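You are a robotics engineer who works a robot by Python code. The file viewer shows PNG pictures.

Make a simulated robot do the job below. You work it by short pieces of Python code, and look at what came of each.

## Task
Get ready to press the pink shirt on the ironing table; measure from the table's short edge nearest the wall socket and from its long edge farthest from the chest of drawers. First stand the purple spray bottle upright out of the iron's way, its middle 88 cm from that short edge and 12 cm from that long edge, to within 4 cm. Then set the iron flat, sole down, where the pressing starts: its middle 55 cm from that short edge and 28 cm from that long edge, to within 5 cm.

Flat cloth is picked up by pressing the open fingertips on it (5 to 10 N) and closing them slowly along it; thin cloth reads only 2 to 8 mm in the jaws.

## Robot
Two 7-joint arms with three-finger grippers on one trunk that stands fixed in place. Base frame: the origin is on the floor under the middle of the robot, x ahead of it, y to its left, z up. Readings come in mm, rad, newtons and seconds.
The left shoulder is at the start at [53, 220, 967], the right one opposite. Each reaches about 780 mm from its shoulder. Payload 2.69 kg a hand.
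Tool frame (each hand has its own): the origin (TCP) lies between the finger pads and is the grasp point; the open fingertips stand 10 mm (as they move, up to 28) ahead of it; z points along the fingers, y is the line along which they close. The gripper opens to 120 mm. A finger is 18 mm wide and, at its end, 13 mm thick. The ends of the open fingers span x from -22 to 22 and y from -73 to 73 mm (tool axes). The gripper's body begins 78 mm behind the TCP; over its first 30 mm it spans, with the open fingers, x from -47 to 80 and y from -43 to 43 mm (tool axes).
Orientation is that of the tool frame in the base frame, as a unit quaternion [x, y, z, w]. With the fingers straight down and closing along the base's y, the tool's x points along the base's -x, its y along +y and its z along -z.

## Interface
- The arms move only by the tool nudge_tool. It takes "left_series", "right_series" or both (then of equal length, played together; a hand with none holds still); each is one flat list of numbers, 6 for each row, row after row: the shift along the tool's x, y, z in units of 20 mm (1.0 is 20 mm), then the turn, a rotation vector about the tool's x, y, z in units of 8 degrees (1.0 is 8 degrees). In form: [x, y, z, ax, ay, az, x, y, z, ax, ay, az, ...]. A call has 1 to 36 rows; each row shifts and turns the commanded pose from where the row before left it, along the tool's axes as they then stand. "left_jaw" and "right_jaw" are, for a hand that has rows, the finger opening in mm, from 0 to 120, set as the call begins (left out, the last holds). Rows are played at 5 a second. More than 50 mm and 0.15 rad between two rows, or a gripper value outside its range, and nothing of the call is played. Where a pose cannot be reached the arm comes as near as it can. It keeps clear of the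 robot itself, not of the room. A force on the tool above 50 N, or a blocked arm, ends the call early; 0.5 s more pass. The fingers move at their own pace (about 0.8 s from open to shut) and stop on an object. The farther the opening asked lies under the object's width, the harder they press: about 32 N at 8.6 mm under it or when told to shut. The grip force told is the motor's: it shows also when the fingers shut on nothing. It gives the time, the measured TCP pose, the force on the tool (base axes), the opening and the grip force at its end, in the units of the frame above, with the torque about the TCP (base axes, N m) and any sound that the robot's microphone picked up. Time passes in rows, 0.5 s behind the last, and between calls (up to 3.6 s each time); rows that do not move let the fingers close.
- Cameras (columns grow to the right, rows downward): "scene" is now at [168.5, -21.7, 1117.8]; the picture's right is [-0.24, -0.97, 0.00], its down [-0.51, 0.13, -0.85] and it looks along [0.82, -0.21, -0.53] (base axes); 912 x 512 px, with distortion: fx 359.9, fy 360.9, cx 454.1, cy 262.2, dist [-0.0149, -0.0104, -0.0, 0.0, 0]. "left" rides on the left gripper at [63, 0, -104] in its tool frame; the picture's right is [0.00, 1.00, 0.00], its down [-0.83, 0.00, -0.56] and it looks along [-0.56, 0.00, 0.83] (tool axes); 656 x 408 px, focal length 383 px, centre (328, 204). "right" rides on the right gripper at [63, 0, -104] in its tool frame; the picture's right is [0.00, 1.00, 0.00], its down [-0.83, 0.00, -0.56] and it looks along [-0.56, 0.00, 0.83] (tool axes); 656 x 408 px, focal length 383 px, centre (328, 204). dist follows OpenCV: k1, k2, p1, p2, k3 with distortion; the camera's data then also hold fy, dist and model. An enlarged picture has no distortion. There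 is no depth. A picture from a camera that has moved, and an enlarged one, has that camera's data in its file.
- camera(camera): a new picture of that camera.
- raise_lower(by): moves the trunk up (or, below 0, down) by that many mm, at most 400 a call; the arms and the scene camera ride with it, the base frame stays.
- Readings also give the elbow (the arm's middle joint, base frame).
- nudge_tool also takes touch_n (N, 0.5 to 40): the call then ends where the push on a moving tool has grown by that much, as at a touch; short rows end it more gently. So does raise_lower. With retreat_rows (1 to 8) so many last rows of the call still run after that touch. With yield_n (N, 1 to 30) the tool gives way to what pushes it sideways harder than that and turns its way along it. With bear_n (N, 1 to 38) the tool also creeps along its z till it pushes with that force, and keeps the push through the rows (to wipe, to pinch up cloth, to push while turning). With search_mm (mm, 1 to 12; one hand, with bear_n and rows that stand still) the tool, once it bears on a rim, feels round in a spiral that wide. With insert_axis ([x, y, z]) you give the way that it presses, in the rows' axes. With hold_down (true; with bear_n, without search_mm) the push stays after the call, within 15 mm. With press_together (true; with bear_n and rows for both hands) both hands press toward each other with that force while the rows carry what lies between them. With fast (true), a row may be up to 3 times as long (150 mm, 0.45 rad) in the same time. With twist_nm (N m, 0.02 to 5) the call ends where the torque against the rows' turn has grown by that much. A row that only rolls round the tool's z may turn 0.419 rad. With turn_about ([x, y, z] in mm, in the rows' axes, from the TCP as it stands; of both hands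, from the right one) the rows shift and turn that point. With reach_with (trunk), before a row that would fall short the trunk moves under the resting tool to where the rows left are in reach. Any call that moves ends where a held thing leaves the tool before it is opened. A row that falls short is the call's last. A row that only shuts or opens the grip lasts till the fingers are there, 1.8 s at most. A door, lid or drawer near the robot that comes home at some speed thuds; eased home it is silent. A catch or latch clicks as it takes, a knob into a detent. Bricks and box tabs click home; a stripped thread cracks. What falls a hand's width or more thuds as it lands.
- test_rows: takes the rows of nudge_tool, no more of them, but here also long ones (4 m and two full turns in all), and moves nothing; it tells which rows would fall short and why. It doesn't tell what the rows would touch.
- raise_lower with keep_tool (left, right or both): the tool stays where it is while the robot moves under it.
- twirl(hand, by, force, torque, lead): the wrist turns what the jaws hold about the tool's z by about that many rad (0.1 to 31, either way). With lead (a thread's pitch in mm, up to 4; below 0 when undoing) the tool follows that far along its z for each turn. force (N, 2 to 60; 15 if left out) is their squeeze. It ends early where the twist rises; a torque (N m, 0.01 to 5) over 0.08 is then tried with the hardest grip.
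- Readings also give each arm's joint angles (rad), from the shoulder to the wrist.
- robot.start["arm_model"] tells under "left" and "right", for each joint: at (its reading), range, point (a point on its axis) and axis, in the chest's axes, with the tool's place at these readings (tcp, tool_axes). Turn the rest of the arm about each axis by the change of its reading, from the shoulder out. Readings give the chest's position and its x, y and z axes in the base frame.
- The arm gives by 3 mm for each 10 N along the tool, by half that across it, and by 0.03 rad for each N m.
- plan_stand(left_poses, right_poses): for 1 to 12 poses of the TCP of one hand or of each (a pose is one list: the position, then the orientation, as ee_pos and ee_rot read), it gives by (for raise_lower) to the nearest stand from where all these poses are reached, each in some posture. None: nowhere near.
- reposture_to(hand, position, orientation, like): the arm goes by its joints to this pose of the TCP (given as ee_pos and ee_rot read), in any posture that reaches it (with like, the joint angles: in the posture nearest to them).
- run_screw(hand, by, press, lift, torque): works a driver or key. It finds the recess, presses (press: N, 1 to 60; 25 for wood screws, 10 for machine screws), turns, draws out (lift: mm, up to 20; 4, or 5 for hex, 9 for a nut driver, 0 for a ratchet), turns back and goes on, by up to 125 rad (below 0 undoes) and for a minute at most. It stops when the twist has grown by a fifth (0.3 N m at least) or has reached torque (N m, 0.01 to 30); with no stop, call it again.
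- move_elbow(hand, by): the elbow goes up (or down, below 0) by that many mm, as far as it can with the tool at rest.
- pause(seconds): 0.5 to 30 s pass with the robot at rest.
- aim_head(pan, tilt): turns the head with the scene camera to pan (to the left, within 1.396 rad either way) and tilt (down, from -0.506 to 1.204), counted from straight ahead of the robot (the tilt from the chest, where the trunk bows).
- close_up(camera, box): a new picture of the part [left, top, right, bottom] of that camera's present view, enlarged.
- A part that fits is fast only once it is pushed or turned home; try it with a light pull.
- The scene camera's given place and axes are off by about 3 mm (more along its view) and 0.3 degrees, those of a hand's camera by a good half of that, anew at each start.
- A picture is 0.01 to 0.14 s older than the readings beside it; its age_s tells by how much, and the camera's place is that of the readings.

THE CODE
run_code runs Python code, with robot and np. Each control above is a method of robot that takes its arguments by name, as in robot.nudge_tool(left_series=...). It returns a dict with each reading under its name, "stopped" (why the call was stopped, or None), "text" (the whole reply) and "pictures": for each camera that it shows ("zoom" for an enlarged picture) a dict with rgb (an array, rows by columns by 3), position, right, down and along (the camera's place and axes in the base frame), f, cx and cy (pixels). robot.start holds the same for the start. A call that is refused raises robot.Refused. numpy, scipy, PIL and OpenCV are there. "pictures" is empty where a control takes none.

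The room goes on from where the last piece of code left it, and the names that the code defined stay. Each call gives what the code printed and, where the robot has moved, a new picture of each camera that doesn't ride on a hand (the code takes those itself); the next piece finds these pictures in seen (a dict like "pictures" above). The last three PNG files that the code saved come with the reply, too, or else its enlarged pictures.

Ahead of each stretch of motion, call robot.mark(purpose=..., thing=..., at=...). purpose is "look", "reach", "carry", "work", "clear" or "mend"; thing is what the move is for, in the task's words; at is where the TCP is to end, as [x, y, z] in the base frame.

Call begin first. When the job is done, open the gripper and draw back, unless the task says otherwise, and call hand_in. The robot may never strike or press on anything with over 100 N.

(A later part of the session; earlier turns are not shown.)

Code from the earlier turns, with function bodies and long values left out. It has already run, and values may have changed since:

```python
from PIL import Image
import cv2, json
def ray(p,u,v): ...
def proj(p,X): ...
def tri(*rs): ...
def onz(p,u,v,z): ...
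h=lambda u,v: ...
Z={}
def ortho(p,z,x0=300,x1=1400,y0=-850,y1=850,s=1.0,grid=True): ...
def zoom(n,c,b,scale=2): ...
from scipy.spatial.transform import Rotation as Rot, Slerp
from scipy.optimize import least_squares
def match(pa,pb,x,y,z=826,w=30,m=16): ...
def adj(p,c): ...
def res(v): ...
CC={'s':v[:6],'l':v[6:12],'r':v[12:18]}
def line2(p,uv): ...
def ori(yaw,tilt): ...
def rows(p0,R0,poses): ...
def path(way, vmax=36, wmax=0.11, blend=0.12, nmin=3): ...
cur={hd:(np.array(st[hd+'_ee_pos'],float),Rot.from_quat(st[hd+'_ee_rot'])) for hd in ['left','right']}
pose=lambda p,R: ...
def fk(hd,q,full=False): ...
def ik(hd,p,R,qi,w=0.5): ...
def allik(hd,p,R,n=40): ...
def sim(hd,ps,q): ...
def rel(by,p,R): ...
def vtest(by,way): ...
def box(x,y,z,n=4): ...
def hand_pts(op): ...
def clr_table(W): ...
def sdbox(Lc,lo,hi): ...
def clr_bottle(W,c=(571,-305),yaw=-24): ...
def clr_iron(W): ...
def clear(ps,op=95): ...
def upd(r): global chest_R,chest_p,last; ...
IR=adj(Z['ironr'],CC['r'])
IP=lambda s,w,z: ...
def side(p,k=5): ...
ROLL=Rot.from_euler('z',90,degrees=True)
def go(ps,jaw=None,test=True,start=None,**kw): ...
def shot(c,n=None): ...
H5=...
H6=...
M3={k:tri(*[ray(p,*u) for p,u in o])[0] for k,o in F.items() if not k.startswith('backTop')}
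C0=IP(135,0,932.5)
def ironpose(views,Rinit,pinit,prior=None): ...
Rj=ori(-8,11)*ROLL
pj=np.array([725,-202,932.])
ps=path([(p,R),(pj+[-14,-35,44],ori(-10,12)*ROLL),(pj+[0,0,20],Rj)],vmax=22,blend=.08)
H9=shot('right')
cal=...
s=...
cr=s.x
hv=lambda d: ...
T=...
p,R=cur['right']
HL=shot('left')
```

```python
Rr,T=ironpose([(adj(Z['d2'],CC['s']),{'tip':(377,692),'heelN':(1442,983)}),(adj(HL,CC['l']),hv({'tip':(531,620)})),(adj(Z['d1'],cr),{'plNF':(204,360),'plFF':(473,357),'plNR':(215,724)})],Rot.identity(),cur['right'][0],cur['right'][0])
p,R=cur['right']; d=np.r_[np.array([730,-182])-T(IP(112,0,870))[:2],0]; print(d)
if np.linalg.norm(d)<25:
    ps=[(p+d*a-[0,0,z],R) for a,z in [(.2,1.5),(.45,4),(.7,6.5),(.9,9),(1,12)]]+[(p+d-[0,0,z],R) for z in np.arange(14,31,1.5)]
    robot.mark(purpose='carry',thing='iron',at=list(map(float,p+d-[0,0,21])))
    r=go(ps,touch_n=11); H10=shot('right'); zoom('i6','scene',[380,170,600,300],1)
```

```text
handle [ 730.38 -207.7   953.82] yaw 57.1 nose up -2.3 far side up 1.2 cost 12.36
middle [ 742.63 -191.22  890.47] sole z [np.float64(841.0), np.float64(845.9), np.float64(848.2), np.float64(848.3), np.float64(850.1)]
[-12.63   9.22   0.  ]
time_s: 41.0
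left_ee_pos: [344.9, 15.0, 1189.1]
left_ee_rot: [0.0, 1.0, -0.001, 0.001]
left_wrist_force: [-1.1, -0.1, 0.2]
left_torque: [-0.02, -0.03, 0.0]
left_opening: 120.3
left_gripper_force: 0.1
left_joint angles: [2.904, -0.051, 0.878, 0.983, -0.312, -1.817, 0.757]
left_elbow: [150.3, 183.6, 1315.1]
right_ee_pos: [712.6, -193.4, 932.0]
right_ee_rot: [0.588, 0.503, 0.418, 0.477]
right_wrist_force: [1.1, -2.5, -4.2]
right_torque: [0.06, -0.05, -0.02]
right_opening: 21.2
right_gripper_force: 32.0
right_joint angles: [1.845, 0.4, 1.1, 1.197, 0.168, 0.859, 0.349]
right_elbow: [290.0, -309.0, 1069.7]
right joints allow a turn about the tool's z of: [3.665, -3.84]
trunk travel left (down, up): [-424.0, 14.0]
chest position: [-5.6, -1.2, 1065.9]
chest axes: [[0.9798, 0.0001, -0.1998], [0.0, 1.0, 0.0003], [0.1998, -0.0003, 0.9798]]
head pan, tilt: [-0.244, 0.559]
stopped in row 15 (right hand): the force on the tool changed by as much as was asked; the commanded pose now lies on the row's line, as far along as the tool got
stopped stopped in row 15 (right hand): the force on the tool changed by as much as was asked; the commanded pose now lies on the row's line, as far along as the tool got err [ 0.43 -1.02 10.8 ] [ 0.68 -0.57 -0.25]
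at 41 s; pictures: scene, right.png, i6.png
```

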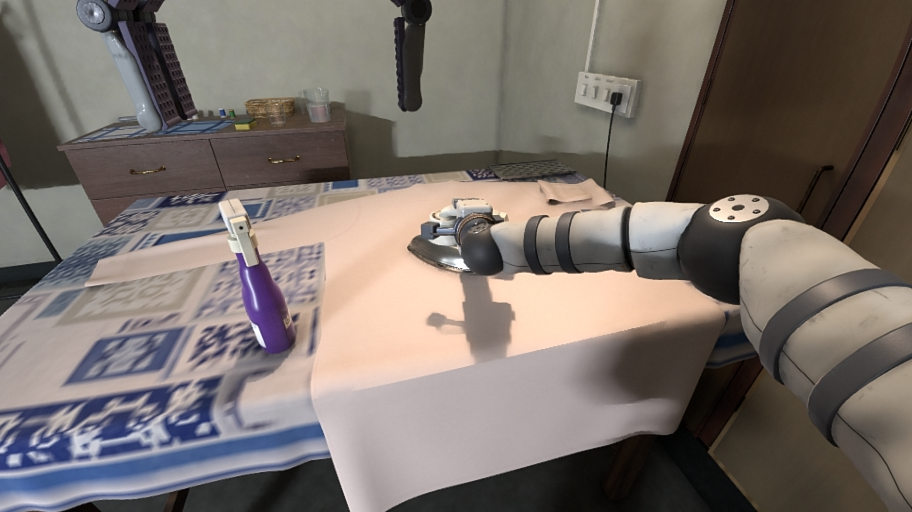

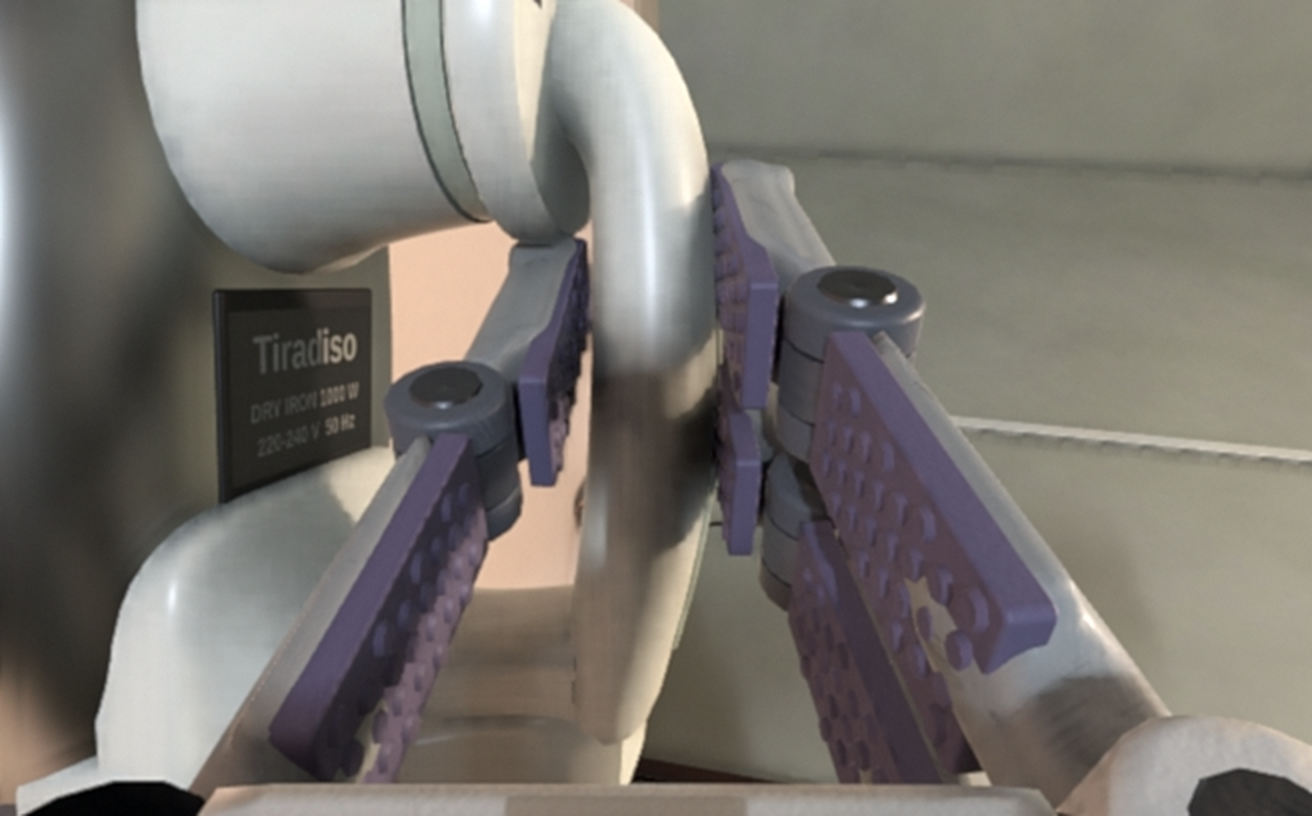

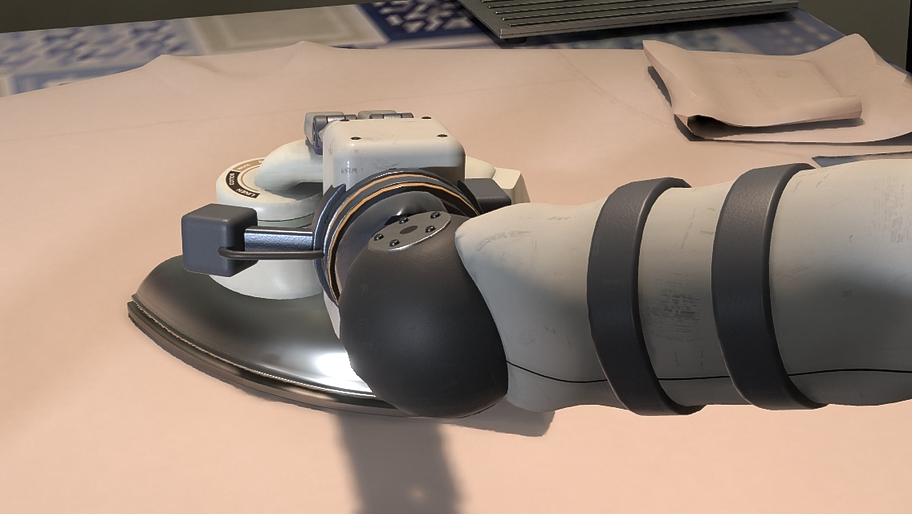

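```python
p,R=cur['right']; p1=p-[0,0,.8]
a=p1+R.apply([-4,0,-10]); b=p1+R.apply([-5,0,-85]); c=p1+R.apply([-20,30,-175])
ps=[(p1,R)]*4+path([(p1,R),(a,R),(b,R),(c,R)],vmax=22,blend=.08)
robot.mark(purpose='clear',thing='iron',at=list(map(float,c)))
r=go(ps,jaw=48); H11=shot('right'); HL=shot('left'); zoom('i7','scene',[380,170,600,300]);
```

```text
time_s: 45.9
left_ee_pos: [343.9, 15.8, 1190.0]
left_ee_rot: [0.0, 1.0, -0.001, 0.002]
left_wrist_force: [-0.5, 0.6, 0.7]
left_torque: [0.02, 0.0, -0.02]
left_opening: 120.3
left_gripper_force: 0.0
left_joint angles: [2.911, -0.051, 0.88, 0.981, -0.311, -1.82, 0.759]
left_elbow: [154.9, 185.2, 1318.2]
right_ee_pos: [545.4, -191.0, 992.8]
right_ee_rot: [0.584, 0.507, 0.417, 0.477]
right_wrist_force: [-0.2, -0.1, 0.2]
right_torque: [0.0, 0.02, 0.02]
right_opening: 47.8
right_gripper_force: 0.1
right_joint angles: [2.103, 0.744, 1.093, 2.124, 0.227, 1.389, 0.314]
right_elbow: [237.4, -396.7, 1122.2]
right joints allow a turn about the tool's z of: [3.665, -4.712]
trunk travel left (down, up): [-423.0, 14.0]
chest position: [-4.6, 0.4, 1064.7]
chest axes: [[0.9791, 0.0, -0.2035], [0.0, 1.0, 0.0], [0.2035, 0.0, 0.9791]]
head pan, tilt: [-0.244, 0.559]
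stopped None err [-0.24 -1.17 -1.93] [-0.47  0.09  0.45]
at 46 s; pictures: scene, right.png, left.png, i7.png
```

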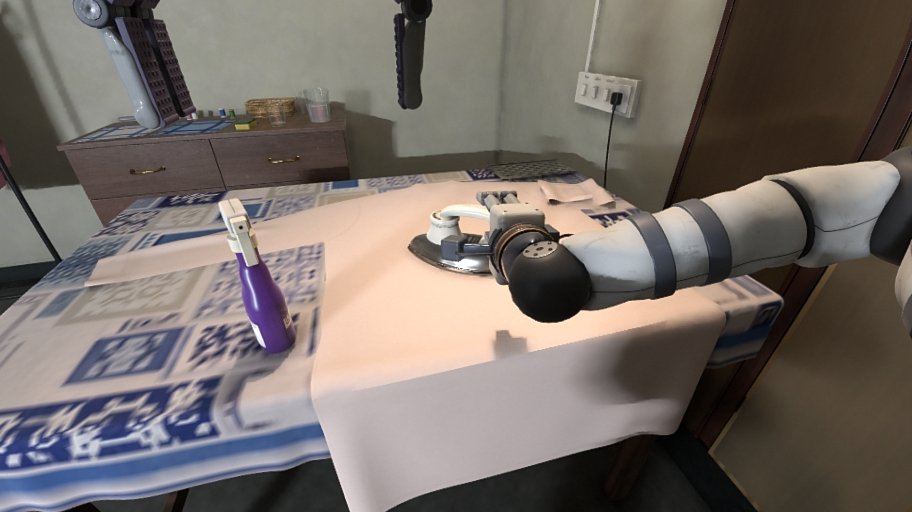

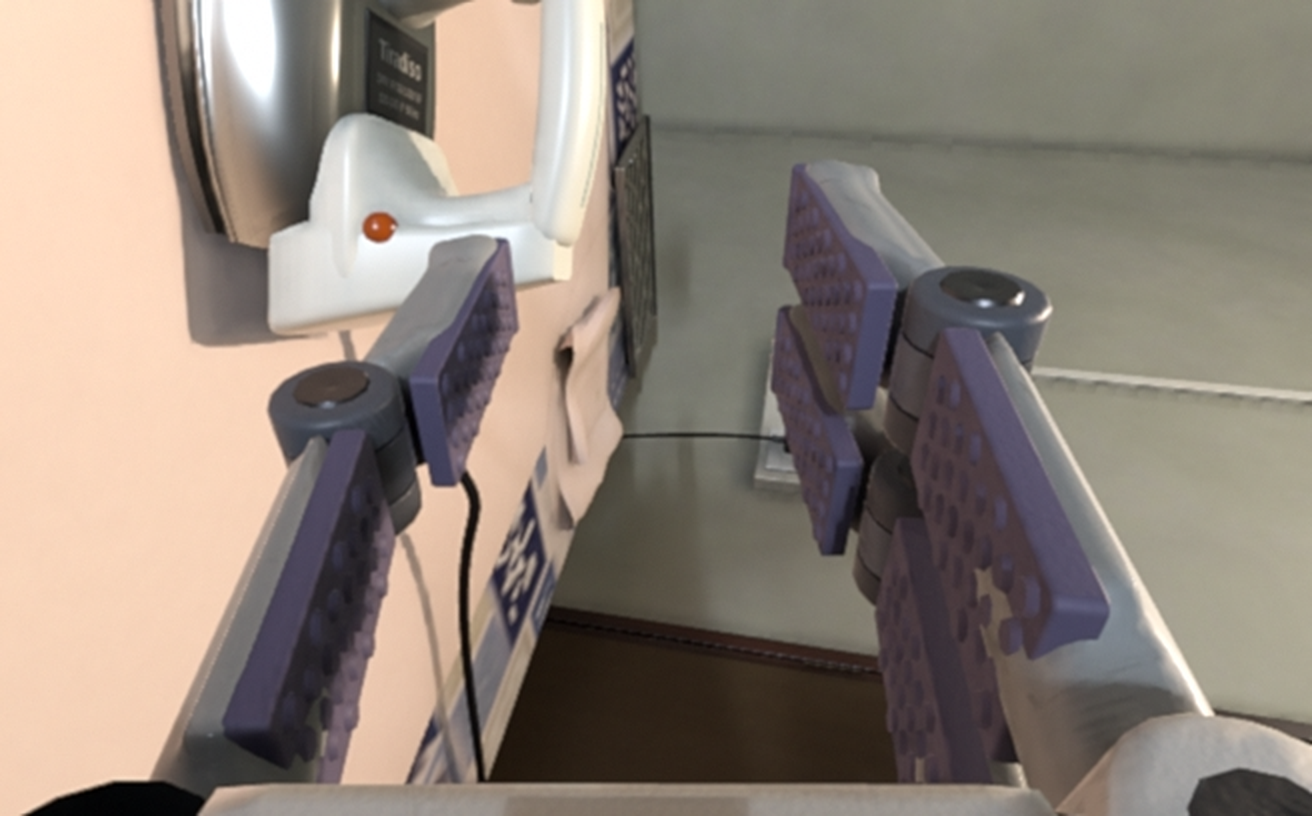

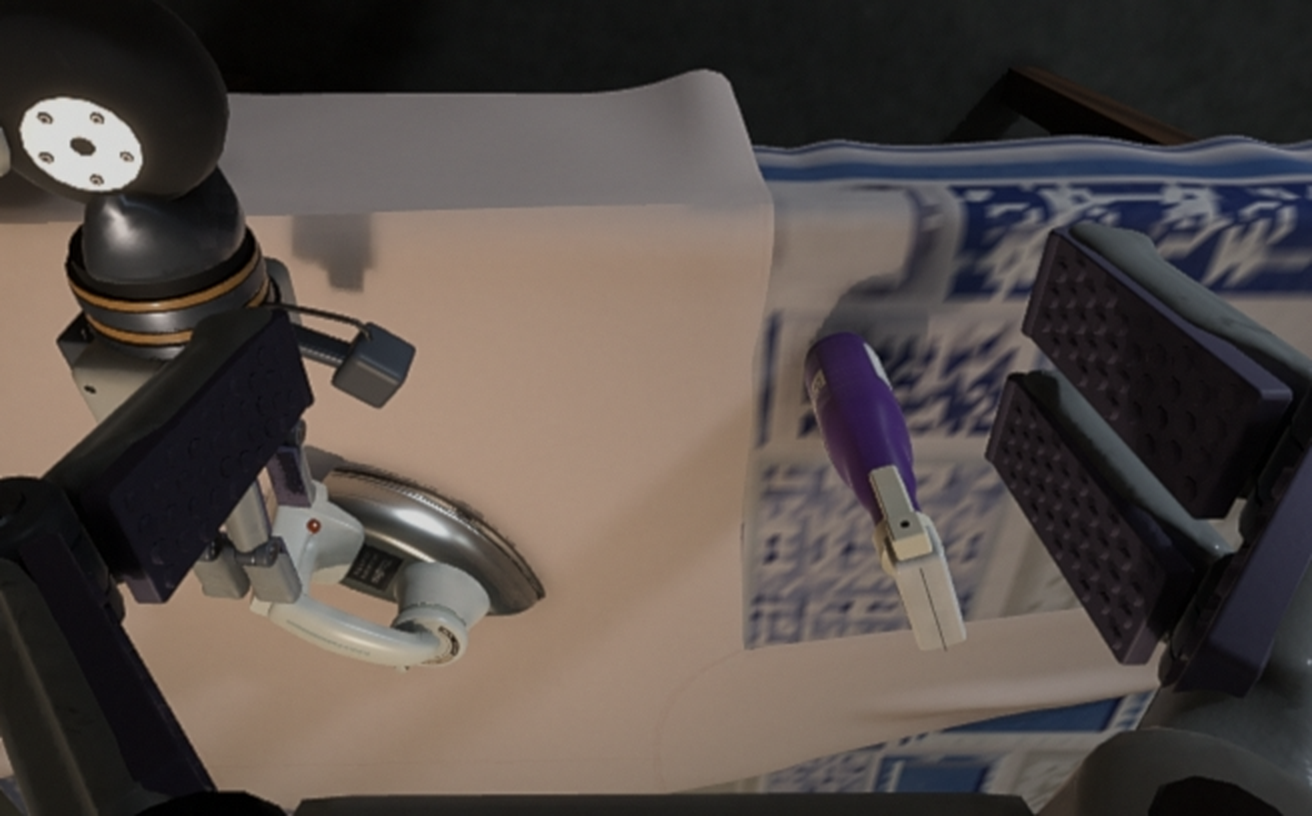

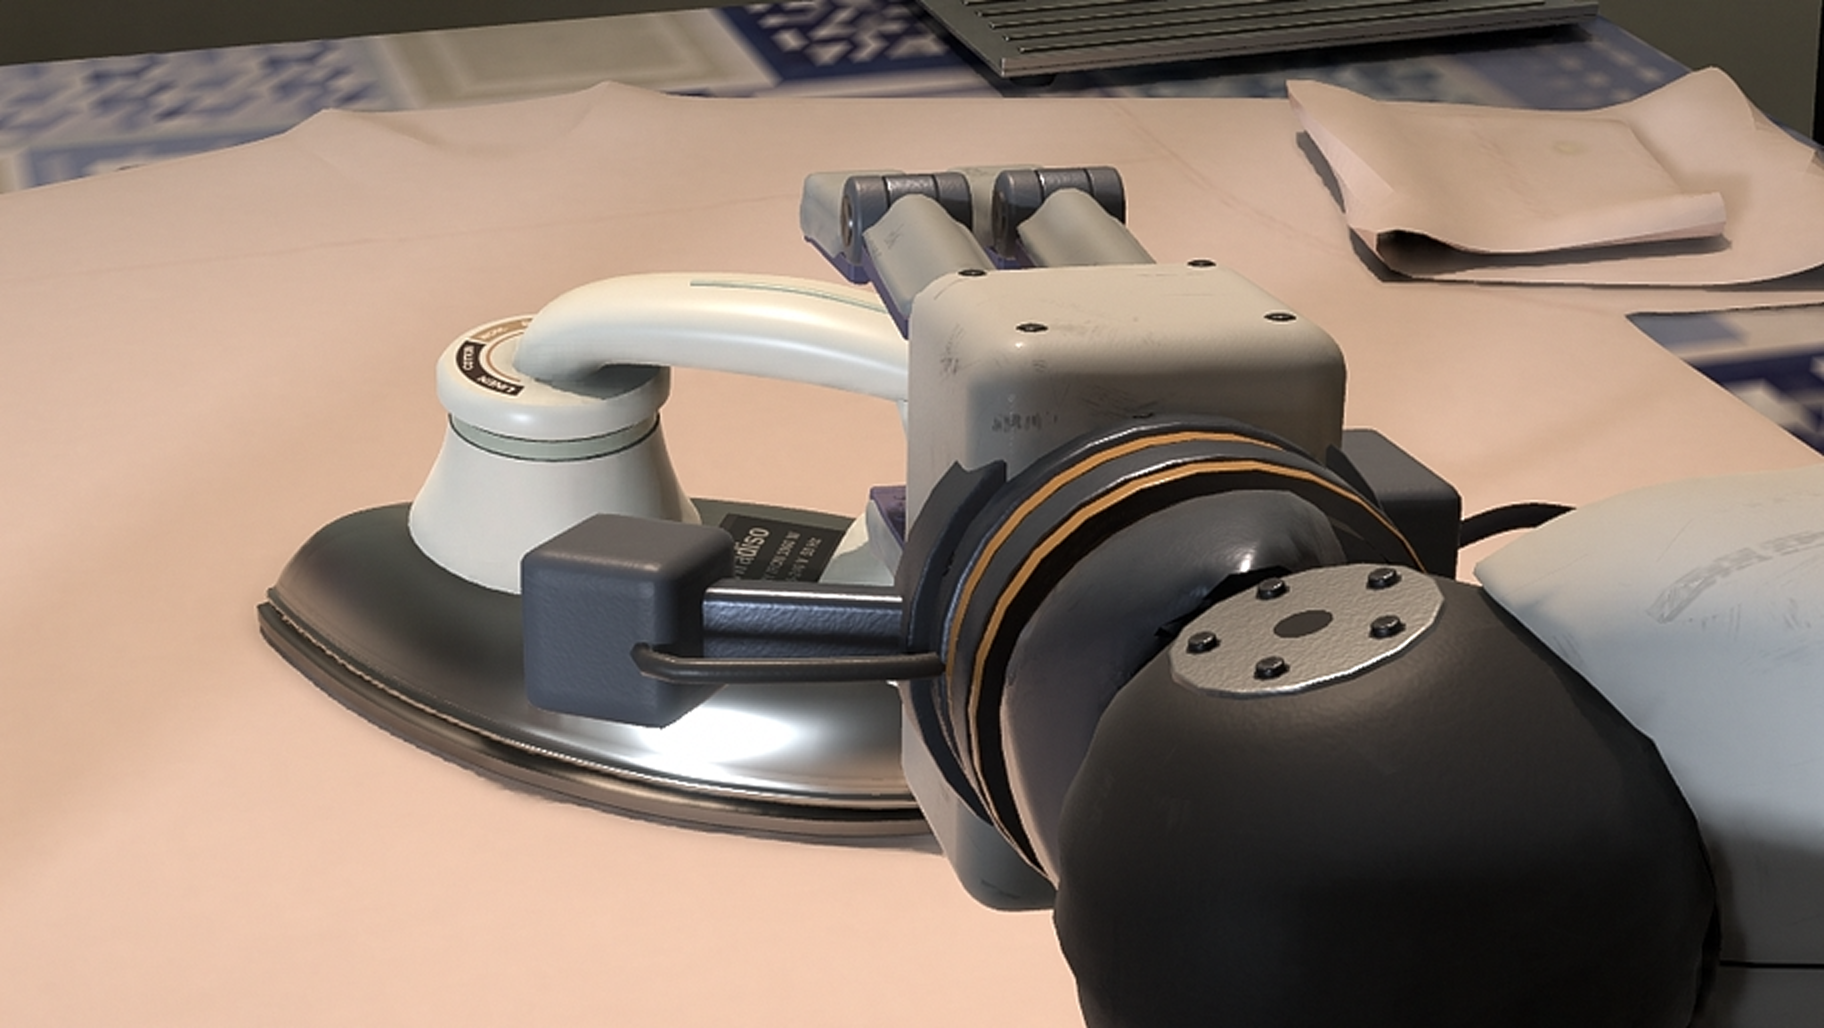

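```python
HLa=adj(HL,CC['l'])
Rr,T=ironpose([(adj(Z['i7'],CC['s']),{'tip':(259,613),'stripeF':(691,283),'plFF':(724,513)}),(HLa,hv({'tip':(544,595),'light':(314,526),'heelN':(338,470),'stripeF':(371,653),'stripeR':(286,620)})),(adj(H11,cr),hv({'light':(379,227),'plNF':(367,8)}))],Rot.identity(),np.array([718,-199,932.]))
m=T(IP(117,0,870)); print('iron from edges',m[1]+732,m[0]-450)
zb=zoom('b9','scene',[190,180,330,365]); zl=zoom('l9','left',[110,220,290,345]); zl=adj(zl,CC['l'])
n=onz(HLa,905/2,523/2,1036); c=n[:2]+57.8*np.array([np.cos(np.radians(22)),np.sin(np.radians(22))]); print('bottle from edges',c[1]+732,c[0]-450)
knob,er=tri(ray(IR,345,367),ray(adj(H6,cr),700/2,20/2)); print(knob,er)
im=zl['rgb'].copy(); cv2.circle(im,tuple(proj(zl,T(knob))[0].astype(int)),22,(0,255,0),1); Image.fromarray(im).save('l9.png')
Image.fromarray(ortho(adj(seen['scene'],CC['s']),825)).save('o9.png')
```

```text
handle [ 721.48 -200.4   931.86] yaw 58.2 nose up -0.4 far side up 1.5 cost 42.2
middle [ 734.74 -182.04  869.23] sole z [np.float64(823.5), np.float64(823.1), np.float64(825.9), np.float64(823.8), np.float64(825.9)]
iron from edges 545.7110919325551 282.1053470510436
bottle from edges 879.5522610994396 119.79122679396039
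[ 653.2 -514.9  915.6] [0.2, 0.2]
at 46 s; pictures: b9.png, l9.png, o9.png
```

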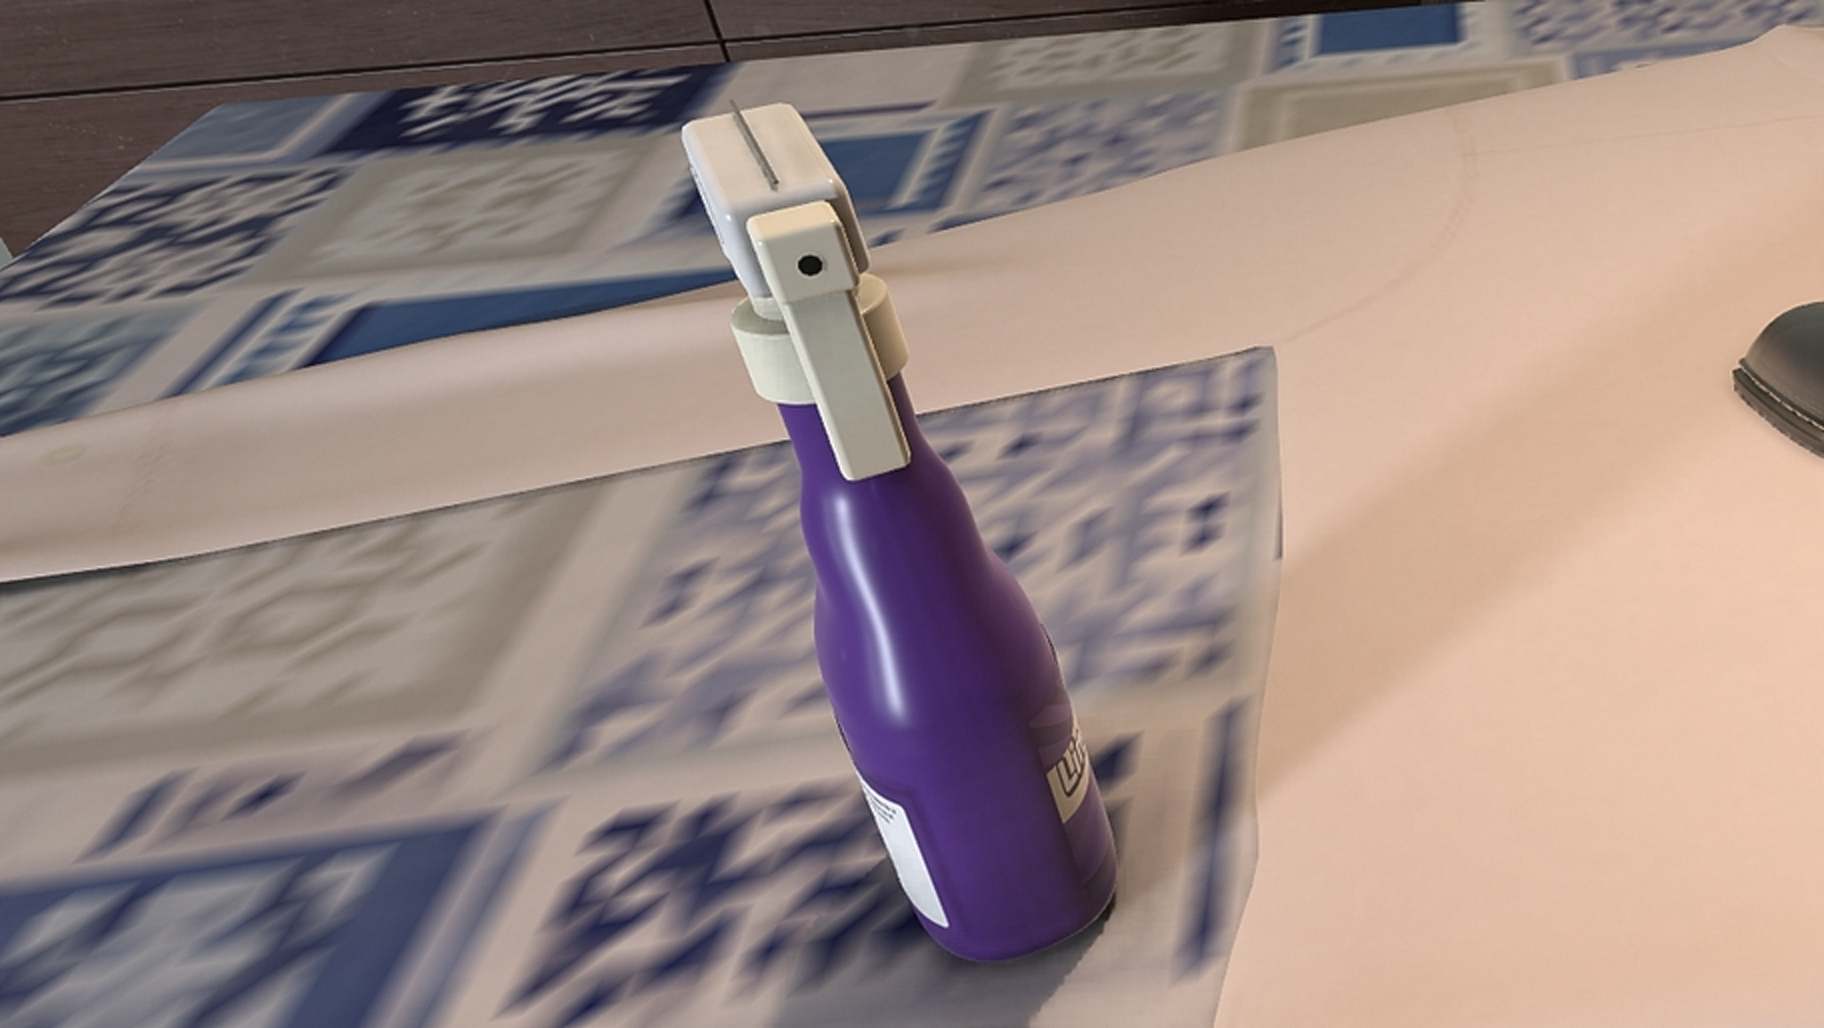

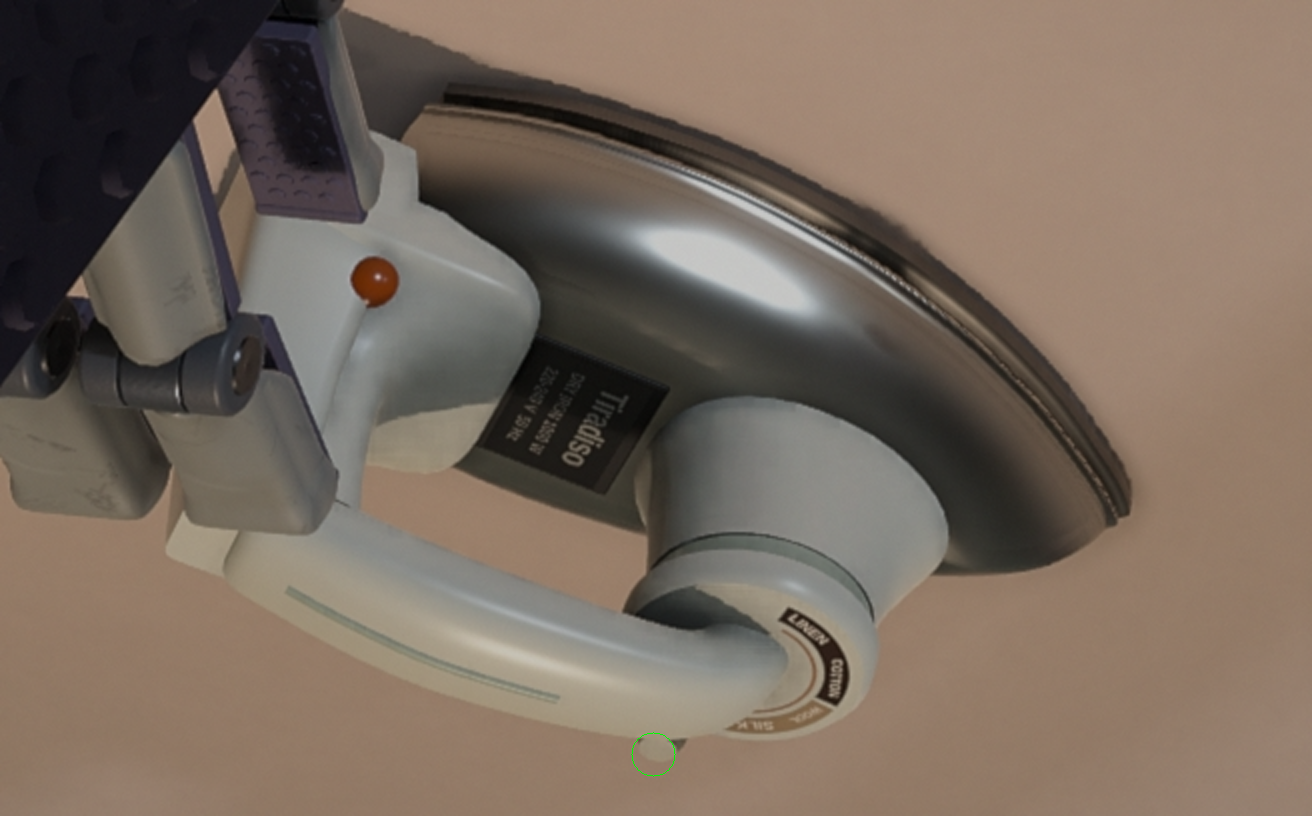

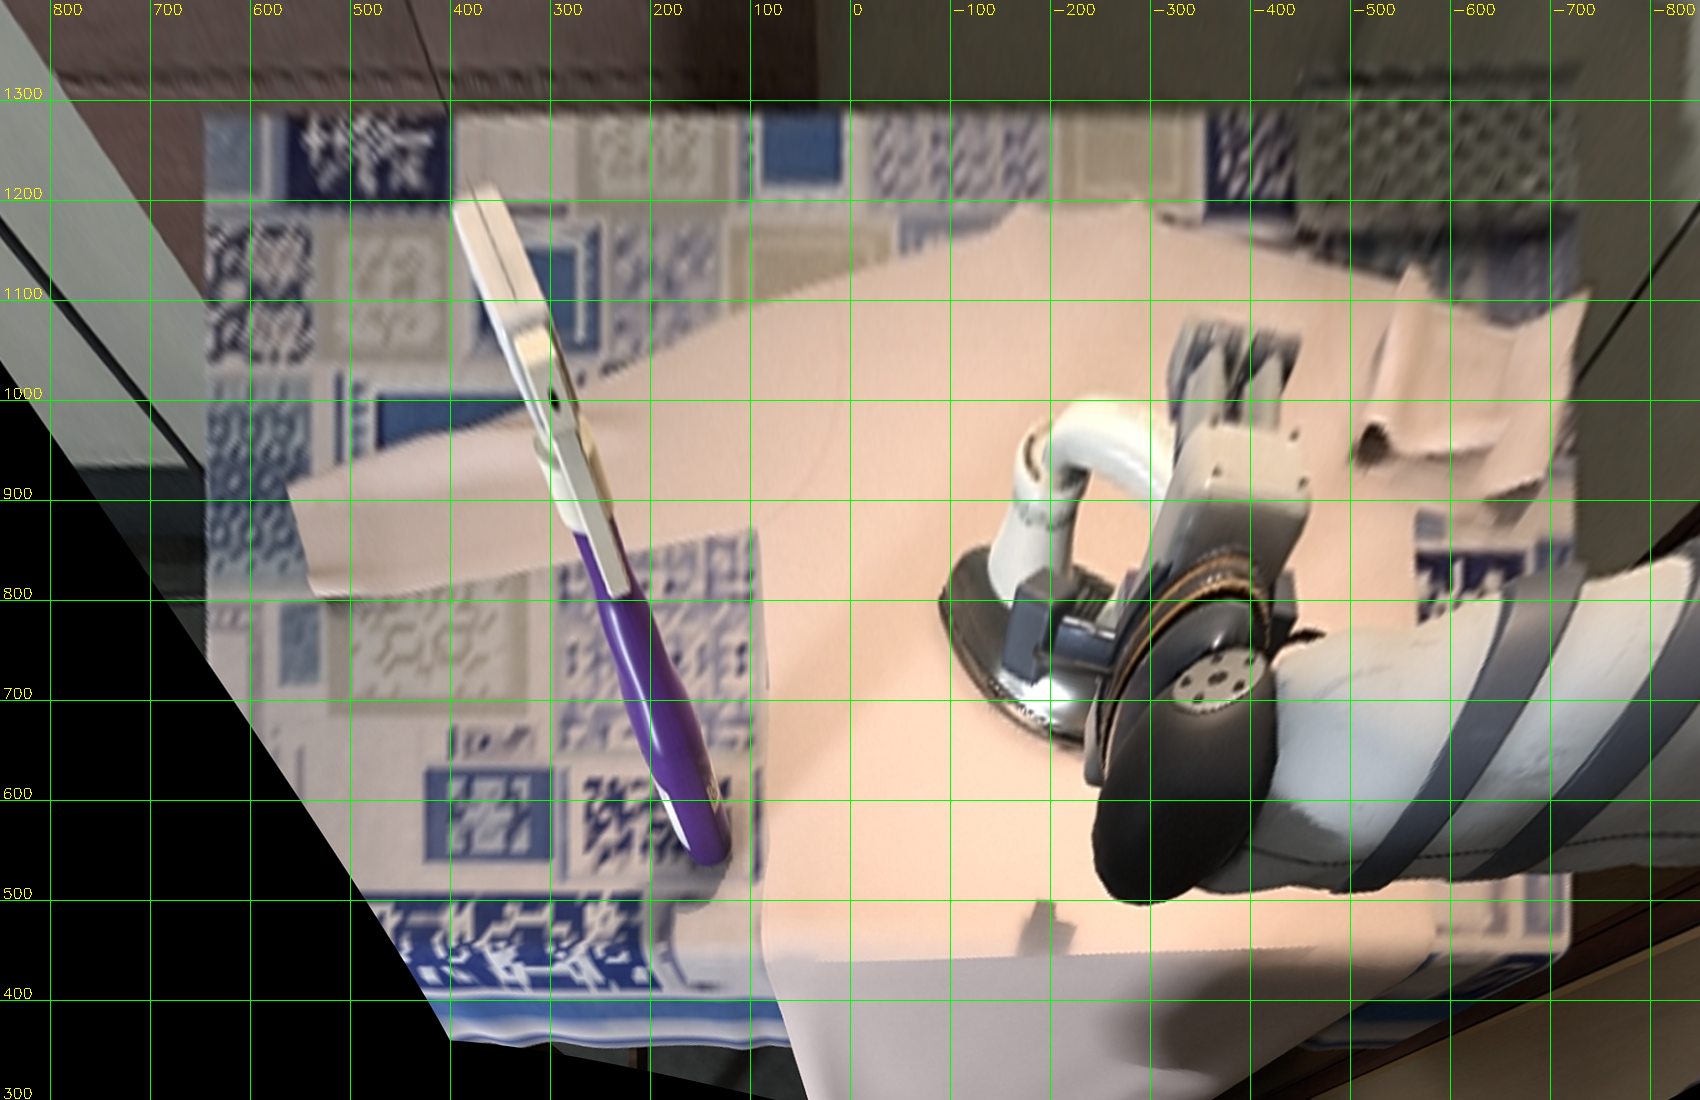

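Request:
hand_in()

```text
Handed in.
```

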